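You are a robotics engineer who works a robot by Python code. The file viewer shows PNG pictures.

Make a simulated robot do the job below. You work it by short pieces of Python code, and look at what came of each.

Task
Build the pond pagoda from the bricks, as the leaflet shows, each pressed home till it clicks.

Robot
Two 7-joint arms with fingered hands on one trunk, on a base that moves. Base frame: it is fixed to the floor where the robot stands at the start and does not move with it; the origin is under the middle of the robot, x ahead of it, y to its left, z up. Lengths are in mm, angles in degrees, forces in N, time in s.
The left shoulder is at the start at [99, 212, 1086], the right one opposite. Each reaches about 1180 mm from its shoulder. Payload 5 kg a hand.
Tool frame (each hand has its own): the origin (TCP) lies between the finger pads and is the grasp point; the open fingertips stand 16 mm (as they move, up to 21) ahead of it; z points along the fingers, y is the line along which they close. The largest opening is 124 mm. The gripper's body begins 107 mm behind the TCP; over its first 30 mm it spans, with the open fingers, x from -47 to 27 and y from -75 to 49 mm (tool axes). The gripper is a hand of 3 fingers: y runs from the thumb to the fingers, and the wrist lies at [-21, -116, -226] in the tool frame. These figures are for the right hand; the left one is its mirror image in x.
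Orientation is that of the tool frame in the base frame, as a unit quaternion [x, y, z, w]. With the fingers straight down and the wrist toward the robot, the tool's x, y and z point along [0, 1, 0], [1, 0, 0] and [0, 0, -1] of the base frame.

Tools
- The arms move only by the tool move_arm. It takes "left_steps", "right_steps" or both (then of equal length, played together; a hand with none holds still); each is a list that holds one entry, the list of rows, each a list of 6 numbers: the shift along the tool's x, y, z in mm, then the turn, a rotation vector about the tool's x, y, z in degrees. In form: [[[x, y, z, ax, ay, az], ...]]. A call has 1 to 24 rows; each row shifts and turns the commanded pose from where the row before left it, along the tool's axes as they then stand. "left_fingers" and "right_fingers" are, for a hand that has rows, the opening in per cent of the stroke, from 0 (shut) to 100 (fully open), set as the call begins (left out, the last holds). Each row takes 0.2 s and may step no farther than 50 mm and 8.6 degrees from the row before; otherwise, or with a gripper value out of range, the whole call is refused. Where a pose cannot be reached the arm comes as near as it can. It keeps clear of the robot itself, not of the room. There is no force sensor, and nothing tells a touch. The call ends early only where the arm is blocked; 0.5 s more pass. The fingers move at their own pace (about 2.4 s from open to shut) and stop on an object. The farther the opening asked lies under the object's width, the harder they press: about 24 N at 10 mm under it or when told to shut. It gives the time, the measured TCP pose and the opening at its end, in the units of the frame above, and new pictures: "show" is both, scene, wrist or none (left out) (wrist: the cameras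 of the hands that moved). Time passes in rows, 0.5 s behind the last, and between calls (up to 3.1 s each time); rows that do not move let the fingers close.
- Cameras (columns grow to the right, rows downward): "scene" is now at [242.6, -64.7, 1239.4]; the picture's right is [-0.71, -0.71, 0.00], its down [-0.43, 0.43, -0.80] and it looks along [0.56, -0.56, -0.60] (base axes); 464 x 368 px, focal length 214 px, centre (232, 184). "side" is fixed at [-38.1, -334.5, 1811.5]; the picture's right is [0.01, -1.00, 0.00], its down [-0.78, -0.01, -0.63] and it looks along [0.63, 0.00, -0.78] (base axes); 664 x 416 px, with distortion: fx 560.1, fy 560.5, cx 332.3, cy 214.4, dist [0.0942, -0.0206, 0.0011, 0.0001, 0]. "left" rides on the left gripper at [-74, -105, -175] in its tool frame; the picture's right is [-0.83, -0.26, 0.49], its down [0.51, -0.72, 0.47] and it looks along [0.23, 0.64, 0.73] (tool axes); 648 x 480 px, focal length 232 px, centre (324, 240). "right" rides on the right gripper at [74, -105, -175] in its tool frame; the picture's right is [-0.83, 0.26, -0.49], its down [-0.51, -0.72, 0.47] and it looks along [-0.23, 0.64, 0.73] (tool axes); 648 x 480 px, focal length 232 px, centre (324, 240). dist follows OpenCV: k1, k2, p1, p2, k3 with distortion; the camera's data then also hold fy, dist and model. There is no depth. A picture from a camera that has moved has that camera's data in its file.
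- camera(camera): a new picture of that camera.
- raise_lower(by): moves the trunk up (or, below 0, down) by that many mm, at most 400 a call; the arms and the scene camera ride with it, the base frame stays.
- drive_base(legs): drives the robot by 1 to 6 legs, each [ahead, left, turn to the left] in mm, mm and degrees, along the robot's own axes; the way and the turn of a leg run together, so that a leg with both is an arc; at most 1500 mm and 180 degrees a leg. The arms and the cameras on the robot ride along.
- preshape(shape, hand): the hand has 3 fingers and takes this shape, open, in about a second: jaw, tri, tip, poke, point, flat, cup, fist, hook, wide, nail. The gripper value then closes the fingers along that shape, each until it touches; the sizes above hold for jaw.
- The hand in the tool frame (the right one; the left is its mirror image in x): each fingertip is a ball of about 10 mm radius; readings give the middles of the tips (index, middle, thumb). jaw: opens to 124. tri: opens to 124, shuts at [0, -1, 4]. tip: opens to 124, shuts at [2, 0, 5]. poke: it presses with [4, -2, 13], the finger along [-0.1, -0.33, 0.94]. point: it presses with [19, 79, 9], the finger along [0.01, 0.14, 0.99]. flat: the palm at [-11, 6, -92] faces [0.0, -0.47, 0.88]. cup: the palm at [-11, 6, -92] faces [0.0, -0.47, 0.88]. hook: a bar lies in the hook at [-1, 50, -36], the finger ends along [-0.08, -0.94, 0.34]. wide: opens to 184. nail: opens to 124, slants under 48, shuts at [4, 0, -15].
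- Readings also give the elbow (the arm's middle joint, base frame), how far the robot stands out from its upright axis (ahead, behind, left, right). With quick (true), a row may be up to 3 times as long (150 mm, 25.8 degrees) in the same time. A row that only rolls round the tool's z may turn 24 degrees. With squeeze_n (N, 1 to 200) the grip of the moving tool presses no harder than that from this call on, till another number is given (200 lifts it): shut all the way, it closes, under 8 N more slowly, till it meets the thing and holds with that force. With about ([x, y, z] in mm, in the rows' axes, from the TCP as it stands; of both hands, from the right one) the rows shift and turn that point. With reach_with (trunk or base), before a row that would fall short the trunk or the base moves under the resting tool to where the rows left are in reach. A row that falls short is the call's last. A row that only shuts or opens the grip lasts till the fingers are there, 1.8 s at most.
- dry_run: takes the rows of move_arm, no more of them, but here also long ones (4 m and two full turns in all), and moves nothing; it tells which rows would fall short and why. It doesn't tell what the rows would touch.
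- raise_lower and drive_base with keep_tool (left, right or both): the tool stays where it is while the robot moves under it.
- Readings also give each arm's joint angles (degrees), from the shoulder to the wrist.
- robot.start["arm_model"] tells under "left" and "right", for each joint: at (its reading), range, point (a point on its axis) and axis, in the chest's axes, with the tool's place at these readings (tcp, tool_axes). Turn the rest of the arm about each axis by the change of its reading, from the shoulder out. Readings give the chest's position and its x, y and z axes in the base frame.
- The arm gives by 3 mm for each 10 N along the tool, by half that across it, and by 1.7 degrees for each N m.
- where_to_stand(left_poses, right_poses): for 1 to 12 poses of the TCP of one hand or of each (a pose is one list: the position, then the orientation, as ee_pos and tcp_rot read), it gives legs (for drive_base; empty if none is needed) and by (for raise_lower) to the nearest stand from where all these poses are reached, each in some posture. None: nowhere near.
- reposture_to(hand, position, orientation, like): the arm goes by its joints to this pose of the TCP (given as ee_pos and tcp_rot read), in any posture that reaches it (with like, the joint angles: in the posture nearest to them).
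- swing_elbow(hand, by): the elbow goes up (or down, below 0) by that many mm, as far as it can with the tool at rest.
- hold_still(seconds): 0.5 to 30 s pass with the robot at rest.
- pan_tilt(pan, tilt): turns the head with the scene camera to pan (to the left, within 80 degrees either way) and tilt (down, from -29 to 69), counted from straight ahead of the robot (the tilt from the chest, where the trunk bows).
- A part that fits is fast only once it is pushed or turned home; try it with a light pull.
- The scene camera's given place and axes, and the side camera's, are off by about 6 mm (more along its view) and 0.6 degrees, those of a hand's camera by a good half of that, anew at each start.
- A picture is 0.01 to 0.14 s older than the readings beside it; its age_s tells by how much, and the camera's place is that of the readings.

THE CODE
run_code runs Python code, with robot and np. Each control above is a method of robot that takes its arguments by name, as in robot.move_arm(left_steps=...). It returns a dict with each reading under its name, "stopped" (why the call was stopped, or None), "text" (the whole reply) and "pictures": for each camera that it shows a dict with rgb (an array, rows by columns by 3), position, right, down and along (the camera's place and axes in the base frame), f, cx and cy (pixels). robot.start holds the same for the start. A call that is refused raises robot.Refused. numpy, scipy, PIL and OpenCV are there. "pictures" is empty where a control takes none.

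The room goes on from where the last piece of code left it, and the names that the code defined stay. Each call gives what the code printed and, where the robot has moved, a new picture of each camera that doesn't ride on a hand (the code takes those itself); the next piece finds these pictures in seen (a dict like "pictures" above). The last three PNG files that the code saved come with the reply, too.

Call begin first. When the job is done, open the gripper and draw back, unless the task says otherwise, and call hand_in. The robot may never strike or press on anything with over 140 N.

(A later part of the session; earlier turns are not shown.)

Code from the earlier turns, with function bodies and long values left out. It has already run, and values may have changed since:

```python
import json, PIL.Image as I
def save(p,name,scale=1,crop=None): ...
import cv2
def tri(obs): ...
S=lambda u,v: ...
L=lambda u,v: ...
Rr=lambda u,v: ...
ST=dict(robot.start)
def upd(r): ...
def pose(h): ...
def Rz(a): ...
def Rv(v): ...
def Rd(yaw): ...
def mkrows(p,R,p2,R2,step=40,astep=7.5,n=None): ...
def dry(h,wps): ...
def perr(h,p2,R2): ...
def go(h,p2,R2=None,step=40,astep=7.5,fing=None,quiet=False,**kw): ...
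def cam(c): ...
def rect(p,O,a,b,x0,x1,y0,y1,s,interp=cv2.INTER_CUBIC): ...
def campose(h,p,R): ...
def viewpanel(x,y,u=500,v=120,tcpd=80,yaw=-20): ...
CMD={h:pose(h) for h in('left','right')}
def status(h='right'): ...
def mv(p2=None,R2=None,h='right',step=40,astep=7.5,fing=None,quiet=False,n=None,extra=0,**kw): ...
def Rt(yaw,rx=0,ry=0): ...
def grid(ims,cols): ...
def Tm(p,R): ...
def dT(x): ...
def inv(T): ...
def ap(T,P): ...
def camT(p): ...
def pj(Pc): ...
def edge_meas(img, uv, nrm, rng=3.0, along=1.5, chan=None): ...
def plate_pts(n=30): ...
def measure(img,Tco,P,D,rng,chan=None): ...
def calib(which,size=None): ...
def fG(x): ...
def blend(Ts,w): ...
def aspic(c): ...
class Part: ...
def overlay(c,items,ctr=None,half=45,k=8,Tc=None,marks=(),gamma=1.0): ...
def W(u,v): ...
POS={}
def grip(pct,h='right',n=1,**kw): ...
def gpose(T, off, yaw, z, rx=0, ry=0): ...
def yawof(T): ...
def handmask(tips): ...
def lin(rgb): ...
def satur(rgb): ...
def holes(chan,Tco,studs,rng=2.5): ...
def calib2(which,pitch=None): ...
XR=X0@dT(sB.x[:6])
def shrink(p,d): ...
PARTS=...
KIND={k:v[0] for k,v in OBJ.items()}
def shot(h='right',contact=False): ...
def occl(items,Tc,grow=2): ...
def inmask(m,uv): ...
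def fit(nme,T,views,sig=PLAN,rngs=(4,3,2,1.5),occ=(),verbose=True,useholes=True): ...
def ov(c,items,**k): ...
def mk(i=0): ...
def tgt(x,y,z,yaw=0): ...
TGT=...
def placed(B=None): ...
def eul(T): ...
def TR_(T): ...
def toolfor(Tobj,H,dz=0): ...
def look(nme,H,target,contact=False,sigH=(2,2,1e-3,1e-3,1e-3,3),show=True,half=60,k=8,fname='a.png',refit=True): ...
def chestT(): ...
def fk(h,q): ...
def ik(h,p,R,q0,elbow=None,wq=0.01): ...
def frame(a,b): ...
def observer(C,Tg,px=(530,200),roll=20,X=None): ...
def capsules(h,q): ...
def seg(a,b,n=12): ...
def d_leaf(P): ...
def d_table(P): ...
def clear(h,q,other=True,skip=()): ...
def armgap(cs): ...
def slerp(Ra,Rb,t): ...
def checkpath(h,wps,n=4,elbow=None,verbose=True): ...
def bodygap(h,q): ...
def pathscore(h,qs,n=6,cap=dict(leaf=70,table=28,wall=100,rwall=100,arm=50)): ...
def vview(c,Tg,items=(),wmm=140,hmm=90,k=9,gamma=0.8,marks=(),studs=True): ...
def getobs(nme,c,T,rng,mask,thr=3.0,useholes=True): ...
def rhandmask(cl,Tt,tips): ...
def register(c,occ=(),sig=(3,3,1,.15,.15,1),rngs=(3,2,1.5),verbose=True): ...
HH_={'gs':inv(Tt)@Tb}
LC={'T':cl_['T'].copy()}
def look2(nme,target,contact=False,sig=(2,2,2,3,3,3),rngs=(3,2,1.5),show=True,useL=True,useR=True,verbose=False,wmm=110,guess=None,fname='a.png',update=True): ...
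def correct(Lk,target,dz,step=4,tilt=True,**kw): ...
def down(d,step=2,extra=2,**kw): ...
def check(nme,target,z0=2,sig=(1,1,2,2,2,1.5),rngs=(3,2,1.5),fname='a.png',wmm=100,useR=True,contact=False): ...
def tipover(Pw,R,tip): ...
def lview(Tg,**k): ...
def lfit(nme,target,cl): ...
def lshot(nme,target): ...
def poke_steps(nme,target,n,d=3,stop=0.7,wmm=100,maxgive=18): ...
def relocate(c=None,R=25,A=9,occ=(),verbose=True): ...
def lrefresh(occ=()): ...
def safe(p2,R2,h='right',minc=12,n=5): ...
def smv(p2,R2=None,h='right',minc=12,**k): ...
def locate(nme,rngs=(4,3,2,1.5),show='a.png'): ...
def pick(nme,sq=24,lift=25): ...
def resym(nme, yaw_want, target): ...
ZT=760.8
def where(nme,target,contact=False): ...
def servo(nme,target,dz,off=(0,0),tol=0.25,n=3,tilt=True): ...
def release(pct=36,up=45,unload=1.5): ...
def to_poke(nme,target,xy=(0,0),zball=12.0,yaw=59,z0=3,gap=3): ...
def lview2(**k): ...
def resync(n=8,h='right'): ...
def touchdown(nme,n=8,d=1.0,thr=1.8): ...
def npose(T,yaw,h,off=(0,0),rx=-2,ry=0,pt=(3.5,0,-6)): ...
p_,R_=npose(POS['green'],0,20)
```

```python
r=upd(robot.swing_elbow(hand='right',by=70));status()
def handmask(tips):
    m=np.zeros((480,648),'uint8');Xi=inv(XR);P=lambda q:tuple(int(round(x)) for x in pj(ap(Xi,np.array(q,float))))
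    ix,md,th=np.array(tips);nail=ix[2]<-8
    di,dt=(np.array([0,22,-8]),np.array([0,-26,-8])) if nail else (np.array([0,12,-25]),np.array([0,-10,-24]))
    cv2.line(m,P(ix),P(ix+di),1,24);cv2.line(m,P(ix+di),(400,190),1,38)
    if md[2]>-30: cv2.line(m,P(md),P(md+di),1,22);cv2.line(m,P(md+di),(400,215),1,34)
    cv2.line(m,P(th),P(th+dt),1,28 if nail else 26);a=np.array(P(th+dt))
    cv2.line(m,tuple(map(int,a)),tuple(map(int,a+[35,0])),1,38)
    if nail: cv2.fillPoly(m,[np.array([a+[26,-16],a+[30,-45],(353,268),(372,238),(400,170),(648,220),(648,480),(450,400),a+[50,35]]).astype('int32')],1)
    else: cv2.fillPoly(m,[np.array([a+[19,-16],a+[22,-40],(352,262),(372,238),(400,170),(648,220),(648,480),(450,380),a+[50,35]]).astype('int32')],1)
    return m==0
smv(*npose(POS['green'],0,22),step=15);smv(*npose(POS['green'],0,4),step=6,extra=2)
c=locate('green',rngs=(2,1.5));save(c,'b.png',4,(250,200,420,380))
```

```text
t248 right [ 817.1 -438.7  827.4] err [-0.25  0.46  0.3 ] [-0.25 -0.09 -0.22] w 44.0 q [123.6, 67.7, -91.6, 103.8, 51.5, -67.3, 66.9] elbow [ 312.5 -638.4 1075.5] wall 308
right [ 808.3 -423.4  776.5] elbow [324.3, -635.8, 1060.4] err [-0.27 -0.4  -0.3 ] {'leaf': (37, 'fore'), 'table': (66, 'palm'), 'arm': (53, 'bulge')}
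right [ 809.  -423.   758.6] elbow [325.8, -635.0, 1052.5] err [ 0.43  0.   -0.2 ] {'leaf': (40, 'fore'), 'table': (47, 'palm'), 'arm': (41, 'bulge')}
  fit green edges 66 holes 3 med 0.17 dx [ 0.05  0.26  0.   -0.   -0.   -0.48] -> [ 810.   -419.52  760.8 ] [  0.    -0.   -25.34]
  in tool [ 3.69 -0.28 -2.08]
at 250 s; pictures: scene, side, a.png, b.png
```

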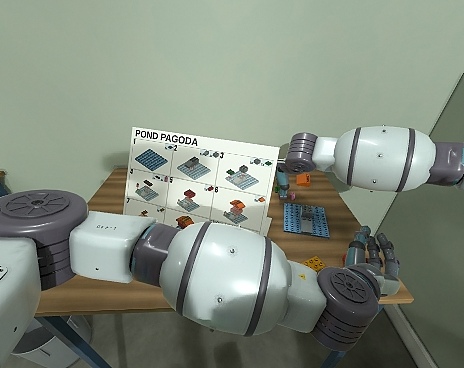

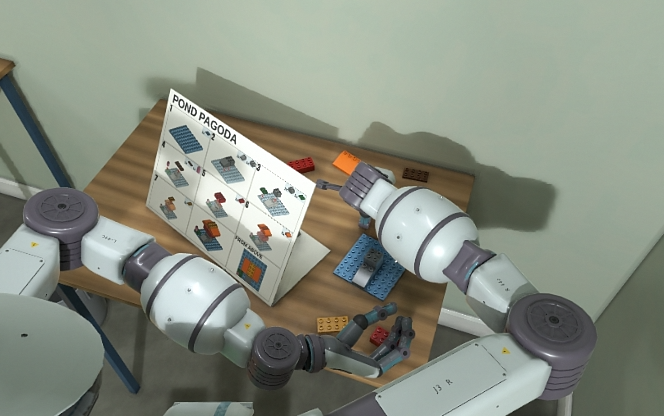

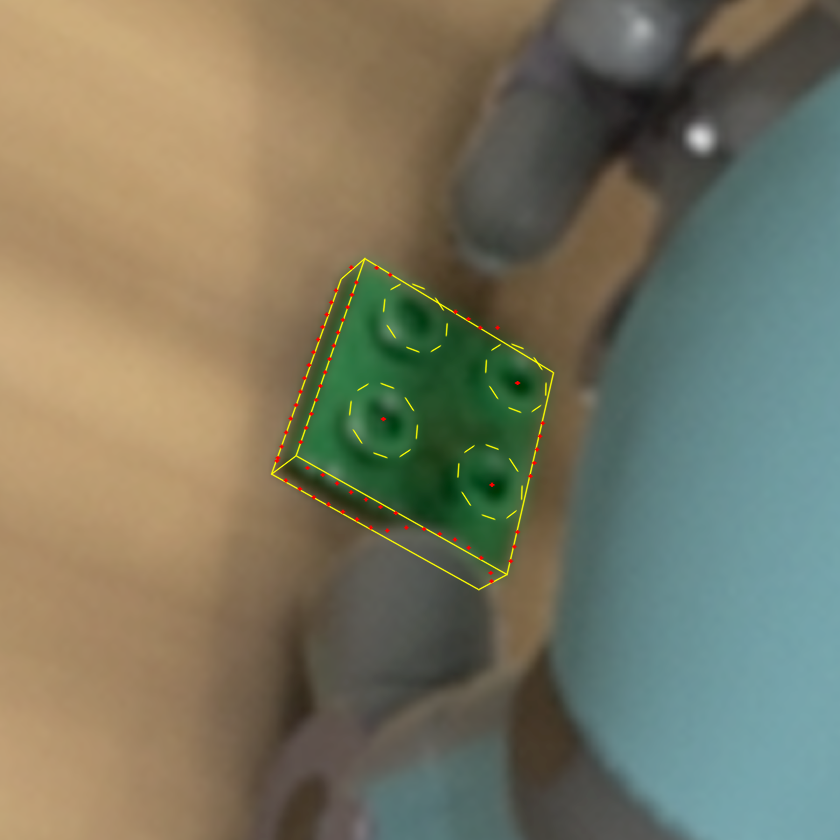

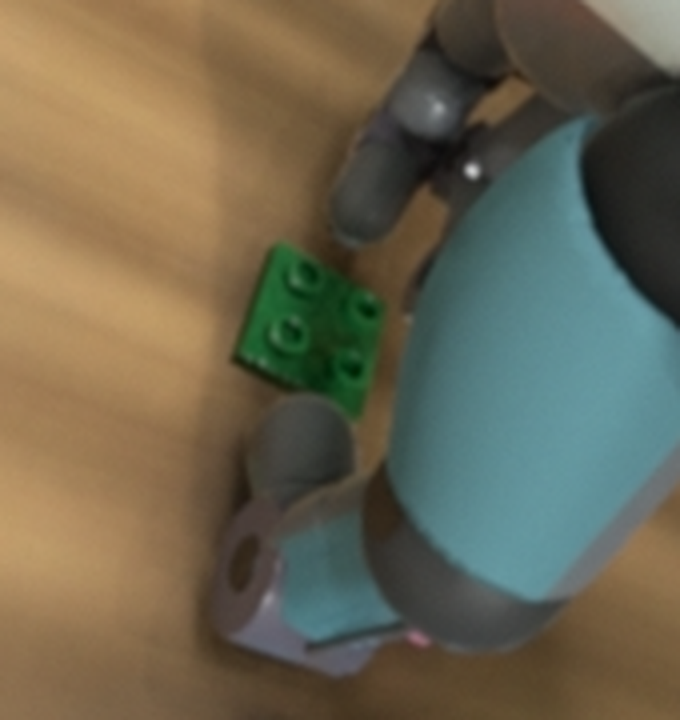

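```python
touchdown('green',n=8,thr=2.0);print(ST['right_fingertips'])
pick('green',sq=5,lift=16)
```

```text
cmd 1.0 went 0.78 height -2.8 meas -2.9 cmdh -3.0
cmd 2.0 went 1.81 height -3.9 meas -5.3 cmdh -4.0
cmd 3.0 went 2.66 height -4.7 meas -6.5 cmdh -5.0
cmd 4.0 went 3.03 height -5.1 meas -7.0 cmdh -6.0
cmd 5.0 went 3.55 height -5.6 meas -6.8 cmdh -7.0
cmd 6.0 went 3.70 height -5.8 meas -6.9 cmdh -8.0
[[3.2, 31.9, -14.4], [-12.9, -3.9, -57.0], [4.0, -32.3, -17.5]]
w 26.7 [[5.1, 21.4, -15.4], [-12.9, -5.1, -61.4], [3.4, -26.4, -16.8]]
  fit green edges 48 holes 1 med 0.09 dx [-1.5   0.67  0.   -0.    0.    1.39] -> [ 808.25 -417.95  760.86] [ -0.    -0.04 -23.97]
  fit green edges 39 holes 0 med 0.26 dx [ 0.77  0.19 -0.    0.   -0.    1.32] -> [ 808.9  -418.07  775.46] [ -0.05  -0.03 -22.66]
H [ 4.25 -1.97 -7.42] [ 4.45 -1.21 -7.39] w 24.9
at 257 s; pictures: scene, side, p.png
```

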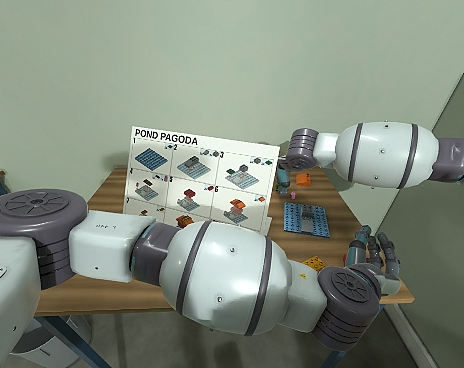

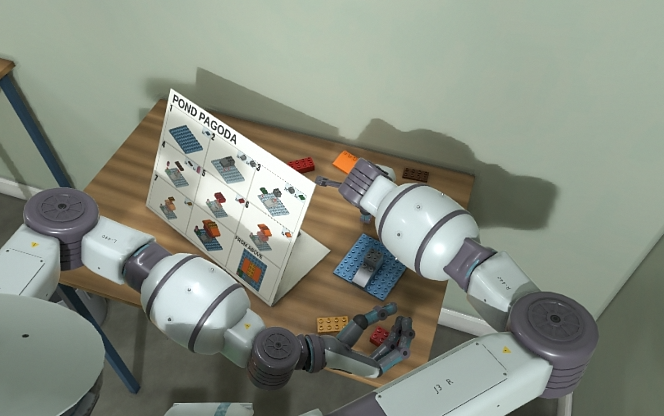

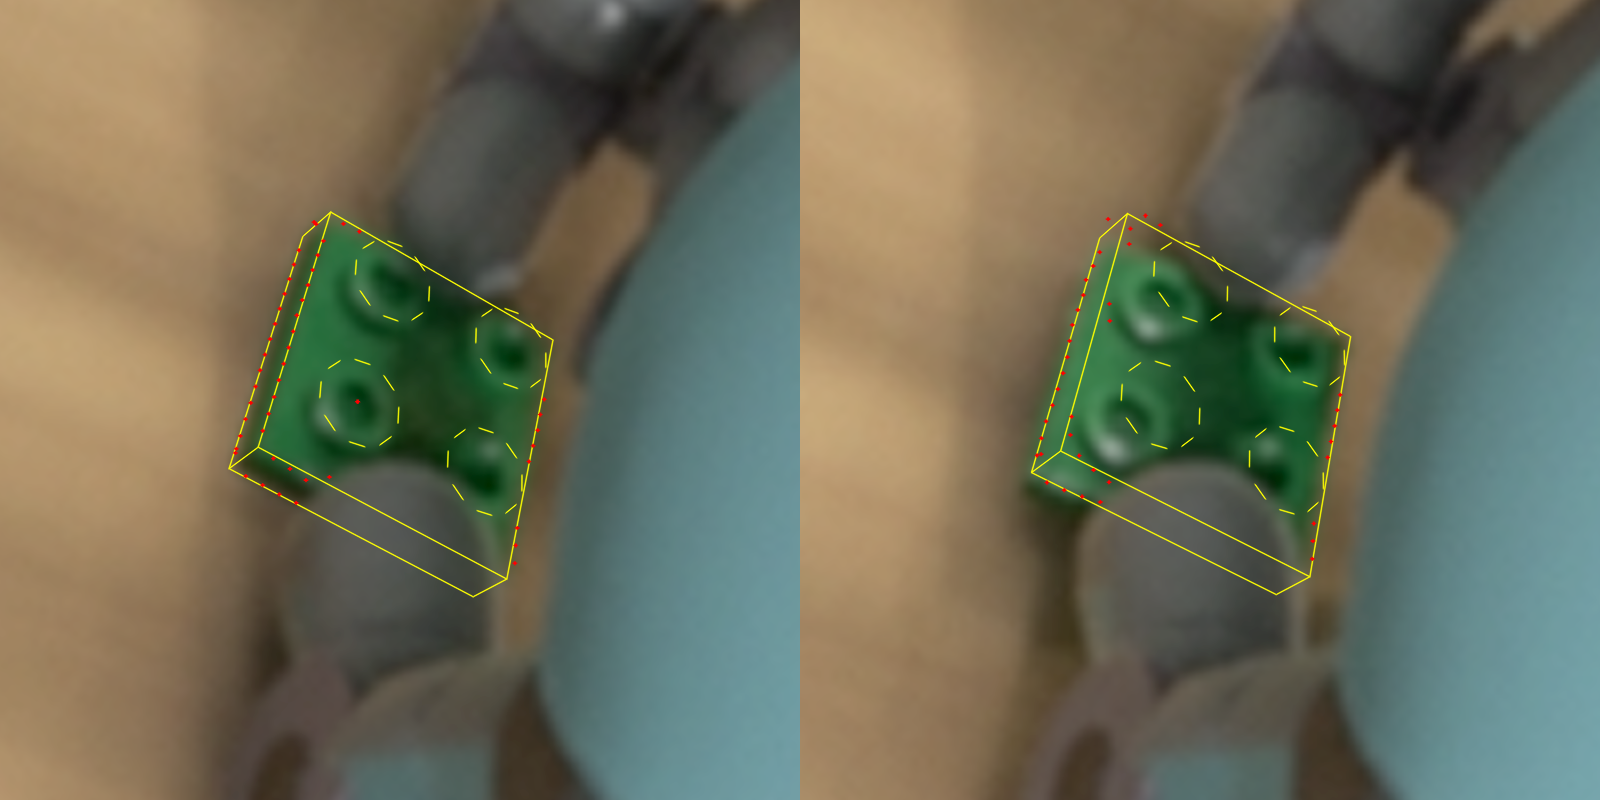

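```python
c=shot();Tt=Tm(*c['best']);best=None
for a in(-35,-25,-15,15,25):
  for b in (-10,0,10):
    T0=Tt@HH_['green']@Tm((0,0,6),Rv((a,b,0)))@Tm((0,0,-6),np.eye(3))
    T=fit('green',T0,[c],sig=(3,3,2,10,10,5),rngs=(3,2,1.5),verbose=False);w=np.concatenate([o[4] for o in fit.obs]);s=(w*np.exp(-(fit.r/0.35)**2/2)).sum()
    if best is None or s>best[0]: best=(s,T,mk())
T=best[1];print(best[0],eul(T),(inv(Tt)@T)[:3,3],ST['right_width'],ST['right_fingertips'])
I.fromarray(np.hstack([ov(c,[('green',T)],marks=best[2],half=40,k=9,gamma=0.7),lview(T[:3,3],wmm=120,hmm=80,k=9,items=[('green',T)])])).save('a.png')
```

```text
37.5042735108613 [-17.6   -1.08 -22.6 ] [ 2.26 -0.11 -3.61] 24.9 [[4.5, 22.0, -14.4], [-12.6, -3.5, -69.4], [3.6, -24.0, -17.0]]
at 257 s; pictures: a.png
```

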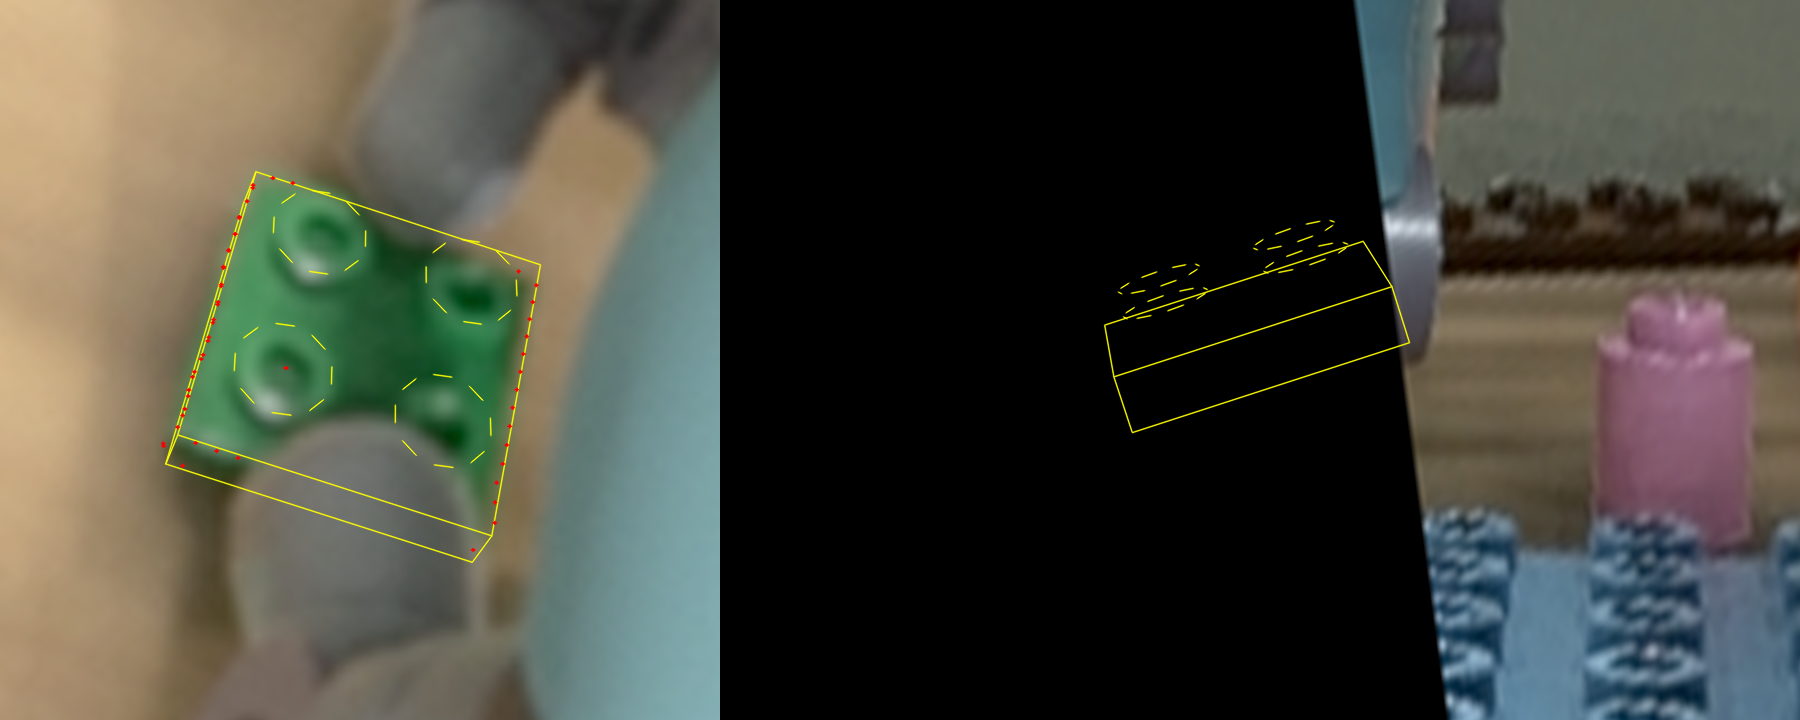

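```python
def crop(c=None,g=0.75,k=5,box=(275,235,375,335)):
    c=cam('right') if c is None else c
    im=cv2.resize(c['rgb'][box[1]:box[3],box[0]:box[2]].astype('uint8'),None,fx=k,fy=k,interpolation=cv2.INTER_CUBIC);return (255*(im/255.)**g).astype('uint8')
ims=[crop()]
upd(robot.hold_still(seconds=3));print(ST['right_width'],ST['right_fingertips']);ims.append(crop())
for d in(7,4,3):
    down(d,step=2);print(ST['right_width'],ST['right_fingertips'],pose('right')[0][2]-ZT);ims.append(crop())
grip(35,n=3);ims.append(crop())
I.fromarray(grid(ims,3)).save('a.png')
```

```text
24.9 [[4.5, 22.0, -14.4], [-12.6, -3.5, -69.4], [3.6, -24.0, -17.0]]
25.0 [[4.5, 22.0, -14.4], [-12.6, -3.5, -69.4], [2.5, -24.8, -16.2]] 1.6000000000000227
24.8 [[4.5, 22.0, -14.4], [-12.6, -3.5, -69.4], [3.0, -25.0, -16.3]] -3.199999999999932
25.0 [[4.5, 22.0, -14.4], [-12.6, -3.5, -69.4], [3.0, -25.0, -16.3]] -3.8999999999999773
at 266 s; pictures: scene, side, a.png
```

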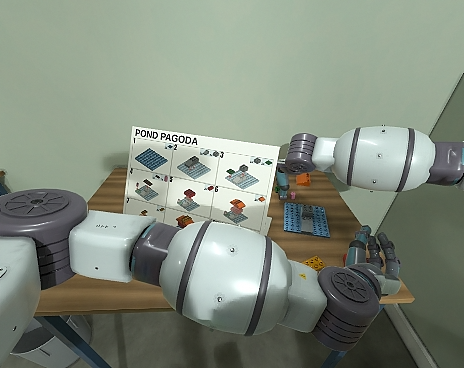

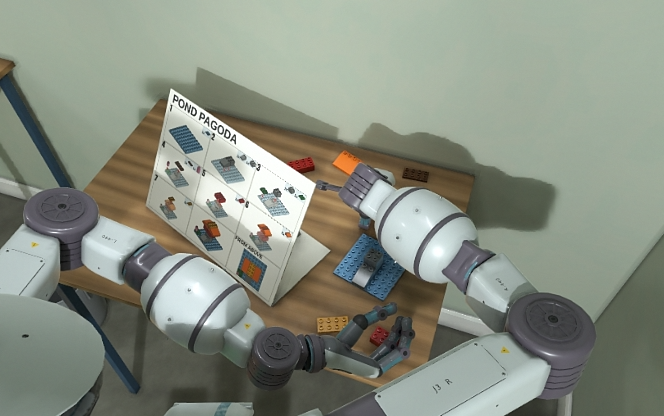

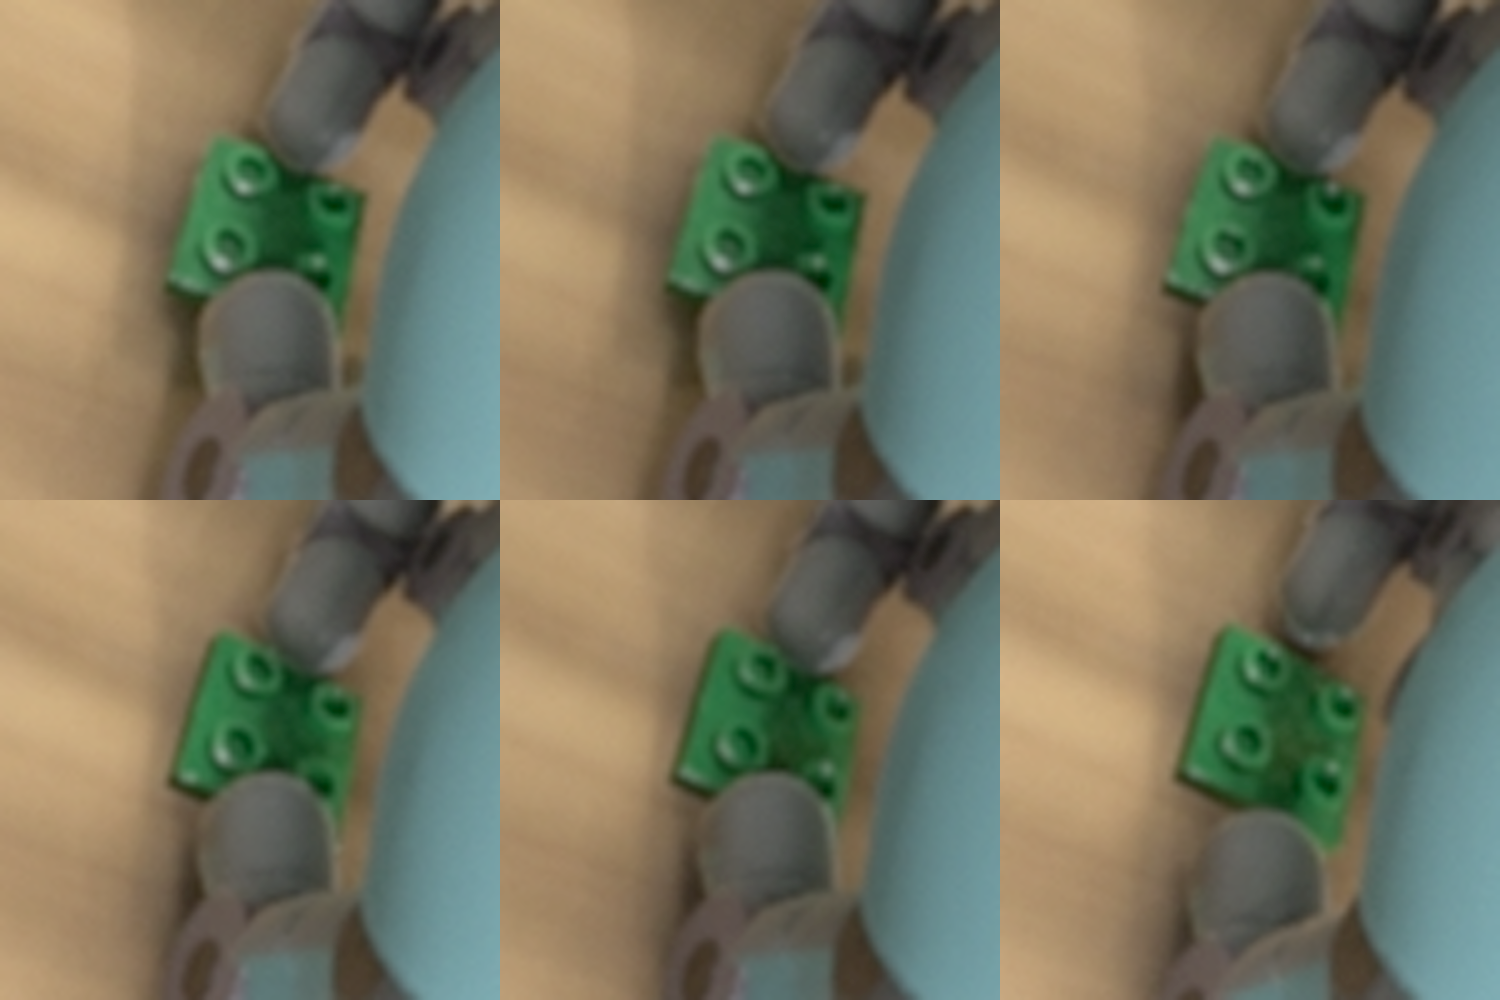

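```python
def rise(nme,want,tol=0.3):
    # raise the tool by 'want' mm, measured with the picture of a resting part
    c0=shot();T0=fit(nme,POS[nme],[c0],rngs=(3,2,1.5),verbose=False);went=0;T=T0
    for i in range(5):
        d=want-went;down(-d);c=shot();c['T']=c0['T']
        T=fit(nme,T@Tm((0,0,-d*0.6),np.eye(3)),[c],sig=(1e-3,1e-3,10,1e-3,1e-3,1e-3),rngs=(3,2,1.5),verbose=False);went=T0[2,3]-T[2,3]
        print(f"  rose {went:.2f} meas {pose('right')[0][2]-ZT:.1f} cmdh {CMD['right'][0][2]-ZT:.1f}")
        if abs(want-went)<tol: break
def tiltfit(nme,c=None,show=None):
    c=shot() if c is None else c;Tt=Tm(*c['best']);best=None;h=PARTS[KIND[nme]].h
    for a in(-20,-10,0,10,20):
        Tb=Tt@HH_[nme];ax=Tb[:3,:3].T@Tt[:3,1]
        T=fit(nme,Tb@Tm((0,0,h/2),Rv(a*ax))@Tm((0,0,-h/2),np.eye(3)),[c],sig=(3,3,.7,8,8,5),rngs=(3,2,1.5),verbose=False);w=np.concatenate([o[4] for o in fit.obs]);s=(w*np.exp(-(fit.r/0.35)**2/2)).sum()
        if best is None or s>best[0]: best=(s,T,mk())
    T=best[1];print('tilt',round(best[0]),eul(T),(inv(Tt)@T)[:3,3],ST['right_width'])
    if show: I.fromarray(ov(c,[(nme,T)],marks=best[2],half=45,k=8,gamma=0.7)).save(show)
    return inv(Tt)@T
down(-3);c=locate('green',show=None)
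mv(*npose(POS['green'],0,2.5),step=3,extra=2,quiet=True);c=locate('green',show=None)
touchdown('green',n=6,thr=1.6)
rise('green',2.6)
c=locate('green',show=None)
pick('green',sq=5,lift=14)
H=tiltfit('green',show='a.png')
```

```text
fit green edges 56 holes 4 med 0.17 dx [-1.68  0.1   0.   -0.    0.    1.58] -> [ 808.53 -418.71  760.8 ] [  0.    -0.   -23.76]
  in tool [ 3.59 -1.82 -2.81]
  fit green edges 61 holes 3 med 0.17 dx [-0.56  0.09 -0.   -0.    0.   -0.08] -> [ 808.05 -418.4   760.8 ] [  0.    -0.   -23.84]
  in tool [ 3.99 -0.65 -3.18]
cmd 1.0 went 1.21 height -4.4 meas -4.8 cmdh -4.5
cmd 2.0 went 2.31 height -5.5 meas -5.4 cmdh -5.5
cmd 3.0 went 2.79 height -5.9 meas -5.9 cmdh -6.5
cmd 4.0 went 2.21 height -5.4 meas -5.9 cmdh -7.5
  rose -0.51 meas -5.0 cmdh -4.9
  rose 1.74 meas -1.9 cmdh -1.8
  rose 3.04 meas -0.4 cmdh -0.9
  rose 3.10 meas -0.4 cmdh -1.4
  rose 3.56 meas -2.2 cmdh -1.9
  fit green edges 63 holes 3 med 0.19 dx [0.33 0.   0.   0.   0.   0.03] -> [ 808.35 -418.53  760.8 ] [  0.    -0.   -23.82]
  in tool [ 3.88 -0.8  -1.89]
w 23.6 [[5.6, 21.1, -13.5], [-12.4, -4.0, -66.9], [3.0, -25.1, -17.0]]
  fit green edges 45 holes 2 med 0.17 dx [-1.22  0.51 -0.    0.    0.   -0.8 ] -> [ 807.43 -417.48  761.02] [ -0.05  -0.01 -24.62]
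  fit green edges 30 holes 2 med 0.17 dx [-0.2   0.13  0.   -0.   -0.   -0.67] -> [ 807.47 -416.63  775.18] [  0.     0.01 -25.29]
H [ 4.39 -2.02 -1.94] [ 4.52 -2.22 -1.95] w 23.6
tilt 25 [ -0.78   0.32 -25.32] [ 4.44 -2.32 -2.07] 23.6
at 277 s; pictures: scene, side, p.png, a.png
```

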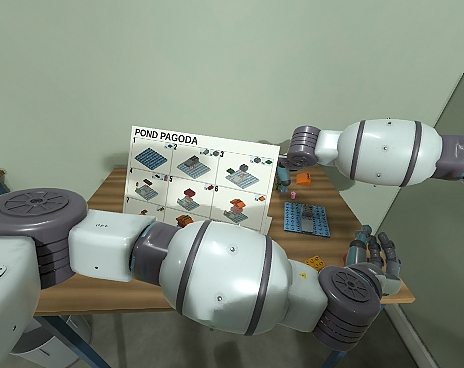

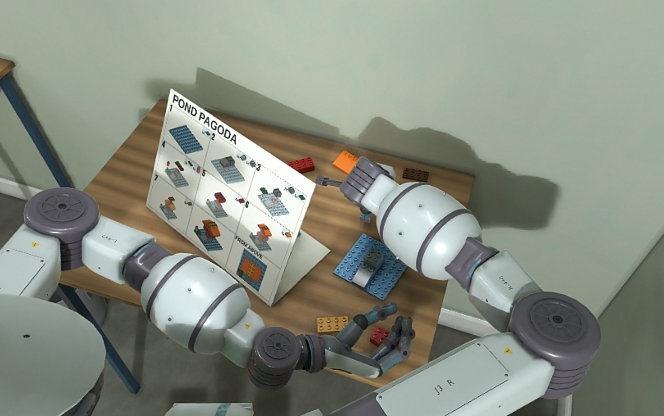

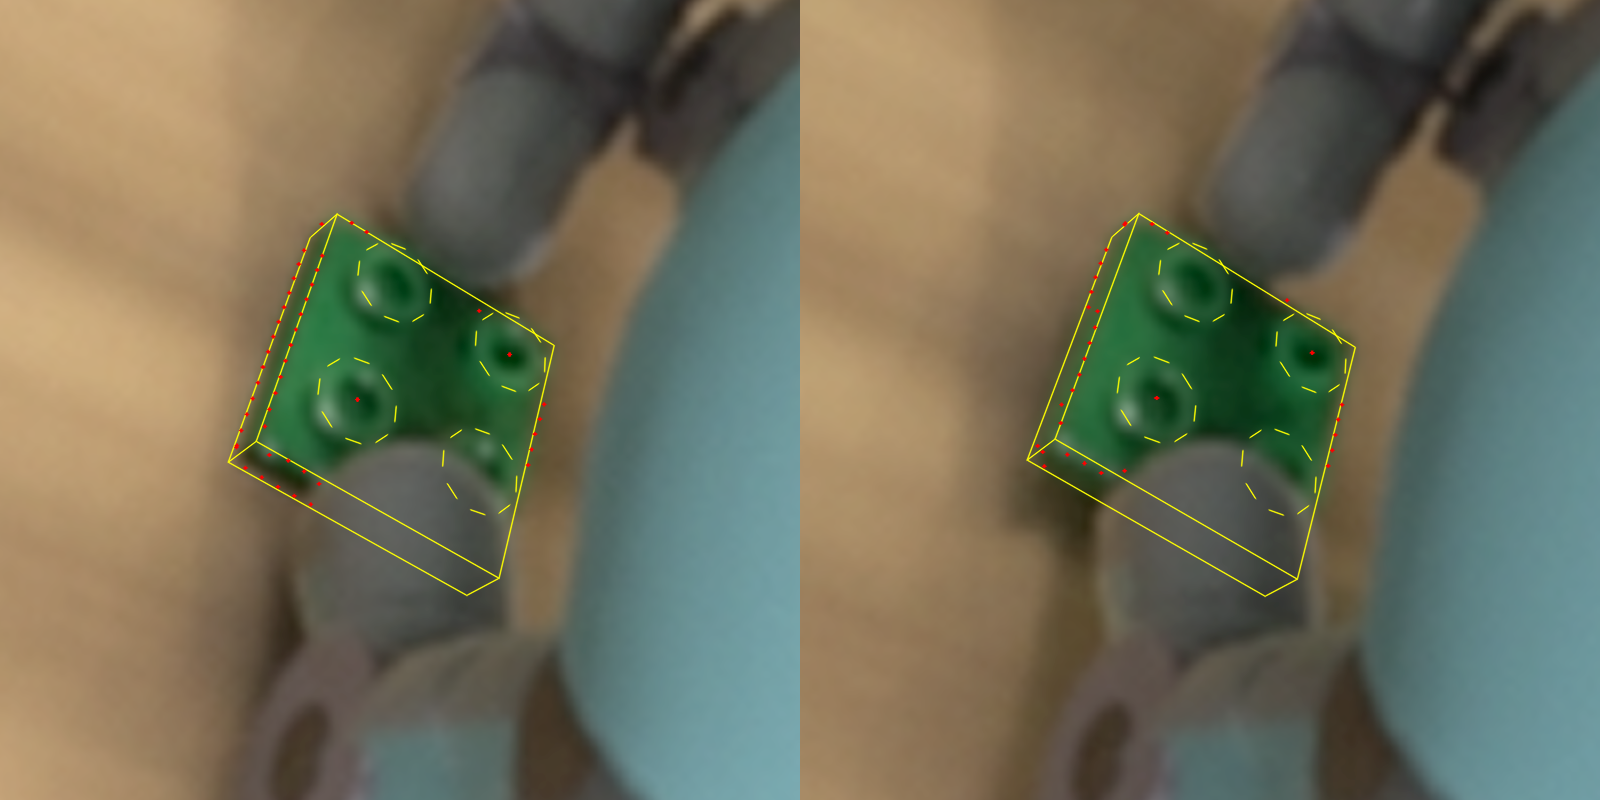

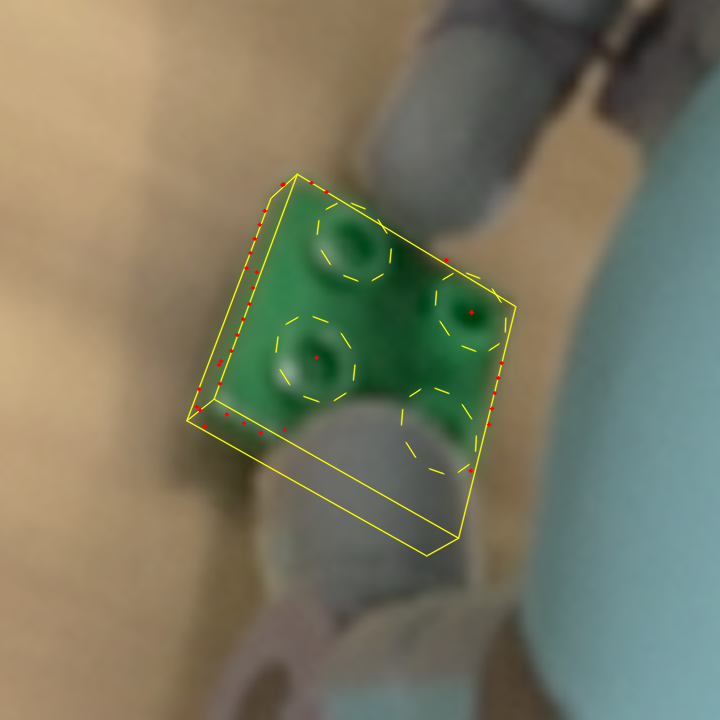

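```python
HH_['green']=H.copy()
resym('green',-32,TGT['green'])
pG,RG=toolfor(POS['base']@TGT['green'],HH_['green']);print(pG,yawof(Tm(pG,RG))-90,campose('right',pG,RG))
q=np.array(ST['right_joint angles'])
for el in((200,-680,1080),(150,-650,1200),(250,-600,1250)):
    q1,e,pts=ik('right',pG,RG,q,elbow=np.array(el),wq=0.001);print(q1,round(e,2),pts[3],clear('right',q1))
    cs=capsules('right',q1);print({k:int(d_leaf(seg(a,b)).min()-r) for k,(a,b,r) in cs.items()})
```

```text
[ 631.52 -353.29  765.18] -30.93469334584548 [ 572.09 -233.99  936.52]
[120.35  74.85 -98.78 132.78  39.12 -82.07  96.45] 0.01 [ 257.34 -663.78 1064.68] {'leaf': (33, 'cam'), 'table': (53, 'palm'), 'wall': (312, 'fing'), 'rwall': (195, 'upper'), 'arm': (18, 'bulge')}
{'upper': 424, 'fore': 66, 'bulge': 144, 'wrist': 41, 'palm': 42, 'fing': 65, 'thumb': 64, 'cam': 33}
[ 155.03   68.77 -138.37  132.78   41.52  -73.61  106.6 ] 0.01 [ 283.62 -648.55 1157.17] {'leaf': (33, 'cam'), 'table': (53, 'palm'), 'wall': (312, 'fing'), 'rwall': (218, 'upper'), 'arm': (40, 'wrist')}
{'upper': 422, 'fore': 66, 'bulge': 140, 'wrist': 41, 'palm': 42, 'fing': 65, 'thumb': 64, 'cam': 33}
[ 161.08   65.74 -146.    132.77   41.96  -70.89  109.81] 0.0 [ 292.7  -639.15 1184.91] {'leaf': (33, 'cam'), 'table': (53, 'palm'), 'wall': (312, 'fing'), 'rwall': (230, 'upper'), 'arm': (40, 'wrist')}
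{'upper': 420, 'fore': 66, 'bulge': 138, 'wrist': 41, 'palm': 42, 'fing': 65, 'thumb': 64, 'cam': 33}
at 277 s; pictures: none, as the robot has not moved
```

```python
q1,e,pts=ik('right',pG,RG,q,elbow=np.array((150,-650,1150)),wq=0.001);RQ=[capsules('right',q1)];print(pts[3])
ql=np.array(ST['left_joint angles'])
for C in((440,-235,842),(410,-225,835),(400,-260,830),(380,-290,830),(420,-215,838)):
  for px,roll in(((520,300),15),((540,280),17)):
    p_,R_=observer(C,(628,-385,790),px,roll);qq,e,pts=ik('left',p_,R_,ql,elbow=np.array([560,150,1000]));cl=clear('left',qq)
    print(C,px,p_,round(e,2),qq[3].round(),cl['leaf'],cl['table'],armgap(capsules('left',qq)),round(bodygap('left',qq)))
```

```text
[ 271.33 -658.16 1116.35]
(440, -235, 842) (520, 300) [ 488.87 -446.51  842.19] 0.0 116.0 (109, 'cam') (17, 'fing') (np.float64(36.99328547331234), 'wrist', 'bulge') 92
(440, -235, 842) (540, 280) [ 479.25 -448.31  851.1 ] 0.0 117.0 (109, 'cam') (21, 'fing') (np.float64(35.31872559904835), 'thumb', 'bulge') 91
(410, -225, 835) (520, 300) [ 467.18 -434.25  843.36] 0.0 119.0 (133, 'cam') (16, 'fing') (np.float64(42.517379986110996), 'thumb', 'bulge') 79
(410, -225, 835) (540, 280) [ 457.3  -436.19  851.95] 0.0 120.0 (133, 'cam') (19, 'fing') (np.float64(33.90949601068661), 'thumb', 'bulge') 78
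(400, -260, 830) (520, 300) [ 484.06 -459.88  840.44] 0.01 113.0 (122, 'bulge') (12, 'fing') (np.float64(42.66252425712494), 'wrist', 'bulge') 91
(400, -260, 830) (540, 280) [ 474.42 -463.05  848.95] 0.01 114.0 (123, 'bulge') (16, 'fing') (np.float64(37.88799980254879), 'thumb', 'bulge') 90
(380, -290, 830) (520, 300) [ 490.29 -476.66  840.97] 0.01 108.0 (117, 'bulge') (12, 'fing') (np.float64(33.80517432630518), 'bulge', 'fore') 97
(380, -290, 830) (540, 280) [ 481.15 -481.09  849.46] 0.01 109.0 (118, 'bulge') (16, 'fing') (np.float64(38.82793251549464), 'thumb', 'bulge') 96
(420, -215, 838) (520, 300) [ 466.29 -427.    844.33] 0.0 120.0 (124, 'cam') (17, 'fing') (np.float64(42.3700633060447), 'thumb', 'bulge') 78
(420, -215, 838) (540, 280) [ 456.4  -428.49  853.01] 0.0 121.0 (124, 'cam') (21, 'fing') (np.float64(33.11764513898305), 'thumb', 'bulge') 77
at 277 s; pictures: none, as the robot has not moved
```

```python
cl=lrefresh();XLc=inv(Tm(*CMD['left']))@LC['T'];print(XLc[:3,3])
def move_obs(C,Tg,px=(520,300),roll=16):
    global XLc
    p_,R_=observer(C,Tg,px,roll);smv(p_,R_,h='left',step=15,astep=3,extra=2)
    cl=shot('left');cl['T']=Tm(*CMD['left'])@XLc;cl['mask']=rhandmask(cl,Tm(*pose('right')),np.array(ST['right_fingertips']))
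    register(cl,sig=(1.5,1.5,1.5,.3,.3,.3),rngs=(4,3,2,1.5));LC['T']=cl['T'].copy();XLc=inv(Tm(*CMD['left']))@LC['T'];return cl
cl=move_obs((420,-215,848),(628,-385,790))
I.fromarray(vview(cl,ap(POS['base'],[0,0,20]),[('base',POS['base'],(0,255,255))],wmm=200,hmm=90,k=7,marks=cl['mk'])).save('b.png')
smv(CMD['right'][0]+[0,-10,60],step=15)
r=upd(robot.swing_elbow(hand='right',by=70));status()
print(ST['right_width'])
for p_,R_ in (((720,-500,840),RG),((600,-450,840),RG),((596,-375,815),RG),(pG+[0,0,30],RG)):
    print(safe(p_,R_,minc=-100,n=1))
```

```text
fit base edges 63 holes 10 med 0.23 dx [-0.38 -0.3   0.23  0.01  0.01  0.04] -> [ 645.97 -414.6   761.03] [  0.01   0.01 -32.45]
[ -74.39 -105.44 -175.21]
left [ 467.5 -424.7  850.2] elbow [565.1, 161.7, 978.6] err [ 0.33  2.18 -0.33] {'table': (27, 'fing'), 'arm': (66, 'thumb')}
  fit base edges 105 holes 11 med 0.17 dx [-0.14 -0.54  1.46  0.15 -0.09  0.07] -> [ 646.03 -414.92  762.26] [  0.15  -0.09 -32.41]
right [ 806.9 -430.7  833.9] elbow [308.3, -641.3, 1081.1] err [-0.41  1.3   0.96] {'leaf': (50, 'fore')}
t281 right [ 806.8 -430.7  834.2] err [-0.51  1.3   1.26] [-0.1  -0.13 -0.07] w 23.6 q [146.6, 65.4, -119.3, 105.4, 56.7, -62.4, 74.9] elbow [ 318.7 -633.5 1146.3] wall 315
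23.6
{'leaf': (62, 'cam'), 'table': (128, 'palm'), 'wall': (180, 'fing'), 'rwall': (173, 'upper'), 'arm': (119, 'bulge')}
{'leaf': (96, 'cam'), 'table': (128, 'palm'), 'wall': (310, 'fing'), 'rwall': (133, 'upper'), 'arm': (36, 'thumb')}
{'leaf': (72, 'palm'), 'table': (103, 'palm'), 'wall': (338, 'fing'), 'rwall': (167, 'upper'), 'arm': (42, 'thumb')}
{'leaf': (38, 'palm'), 'table': (83, 'palm'), 'wall': (312, 'fing'), 'rwall': (200, 'upper'), 'arm': (56, 'wrist')}
at 281 s; pictures: scene, side, b.png
```

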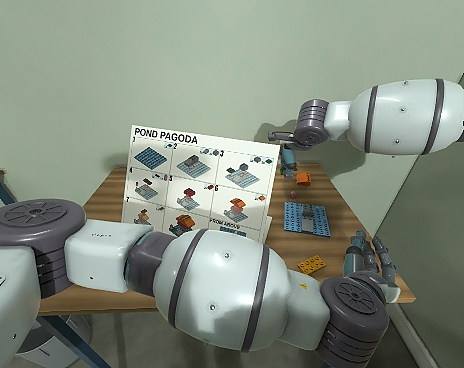

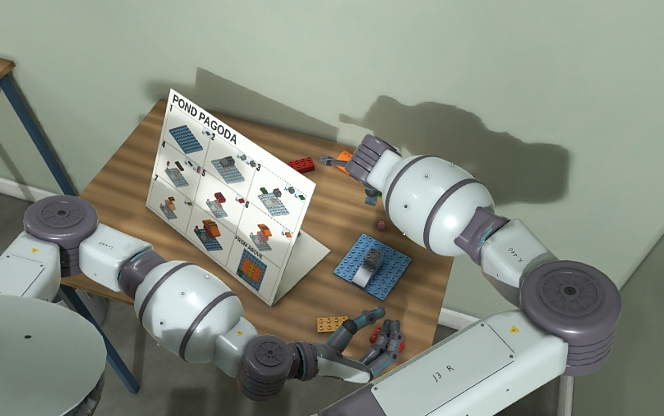

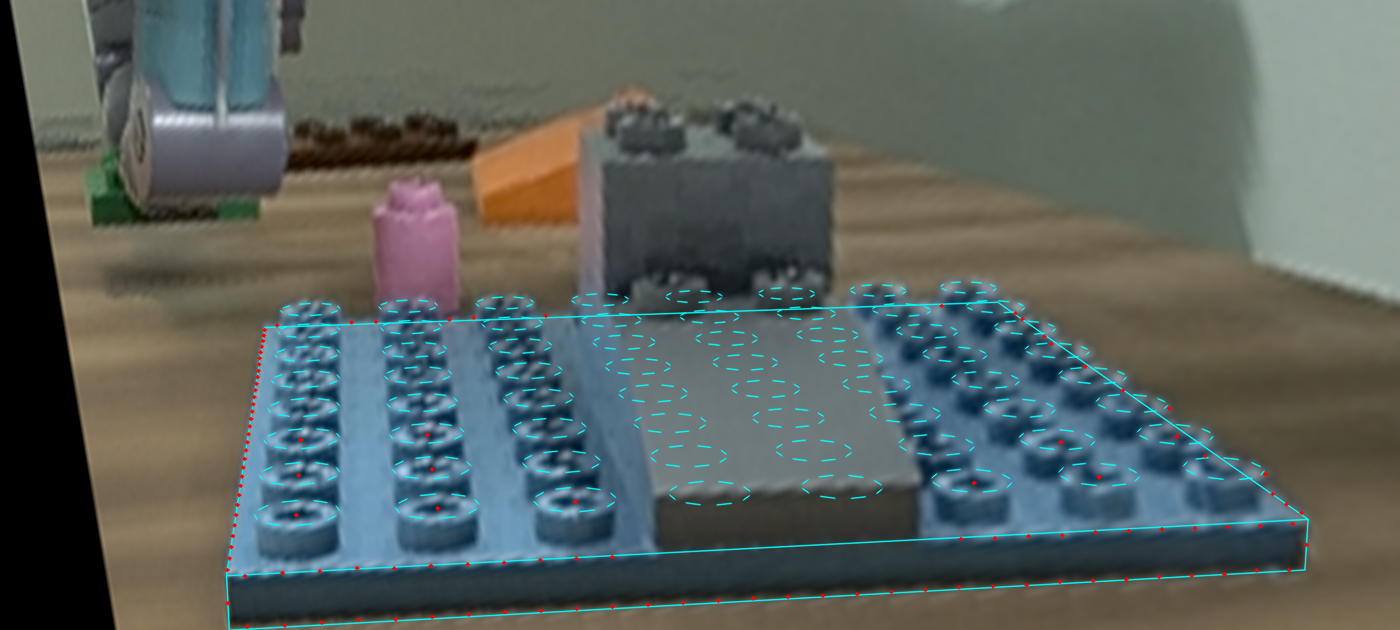

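```python
smv((720,-490,842),RG,step=20);smv((610,-430,842),RG,step=20);smv((612,-370,830),RG,step=15)
smv(pG+[0,0,25],RG,step=10,extra=2);status()
def rhandmask(cl,Tt,tips):
    m=np.zeros((480,648),'uint8');Tc=inv(cl['T'])@Tt;tips=np.array(tips);nail=tips[0,2]<-8
    def ball(p,r):
        pc=ap(Tc,p)
        if pc[2]<30: return
        d=pc/np.linalg.norm(pc);a=np.cross(d,[0,1,0.]);a/=np.linalg.norm(a);b=np.cross(d,a);th=np.linspace(0,2*np.pi,16)[:,None]
        cv2.fillConvexPoly(m,np.round(pj(pc+r*(np.cos(th)*a+np.sin(th)*b))).astype('int32'),1)
    for i,t in enumerate(tips):
        if t[2]<-35: continue
        if nail: d=np.array([0,0.92,-0.38]) if i<2 else np.array([0,-0.95,-0.3])
        else: d=np.array([0,0.62,-0.78]) if i<2 else np.array([0,-0.3,-0.95])
        for s_,r in((0,10.5),(8,11),(16,12),(24,13),(34,14))+(() if nail else ((46,15),)): ball(t+d*s_,r)
        if i<2 and not nail: ball(t+[0,6,7],6)
    return m==0
Lk=look2('green',TGT['green'],sig=(1.5,1.5,1.5,4,2,2),wmm=130)
```

```text
right [ 720.1 -490.1  840.7] elbow [225.0, -672.9, 1115.1] err [ 0.1 -0.1 -1.3] {'leaf': (51, 'cam')}
right [ 610.2 -429.2  841.9] elbow [164.2, -688.2, 1094.1] err [ 0.2  0.8 -0.1] {'leaf': (82, 'cam'), 'arm': (42, 'thumb')}
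right [ 611.7 -369.2  829.3] elbow [225.6, -674.8, 1113.4] err [-0.3  0.8 -0.7] {'leaf': (56, 'palm'), 'arm': (61, 'thumb')}
right [ 631.5 -352.6  789.5] elbow [262.6, -664.7, 1101.2] err [-0.02  0.69 -0.68] {'leaf': (38, 'palm'), 'table': (77, 'palm'), 'arm': (48, 'bulge')}
t288 right [ 631.5 -352.6  789.5] err [-0.02  0.69 -0.68] [-0.25  0.01  0.28] w 23.6 q [135.3, 74.1, -112.2, 133.4, 42.5, -81.0, 97.8] elbow [ 262.6 -664.7 1101.2] wall 267
green rel [ 0.42  0.03 23.77] [-0.88 -0.85  2.33] | inhand [ 4.17 -1.47 -1.44] | n [31, 28] med 0.27 | base [ 0.26 -0.07  0.25] -0.08 | tool-cmd [-0.23  0.47 -0.62] w 23.6
at 288 s; pictures: scene, side, a.png
```

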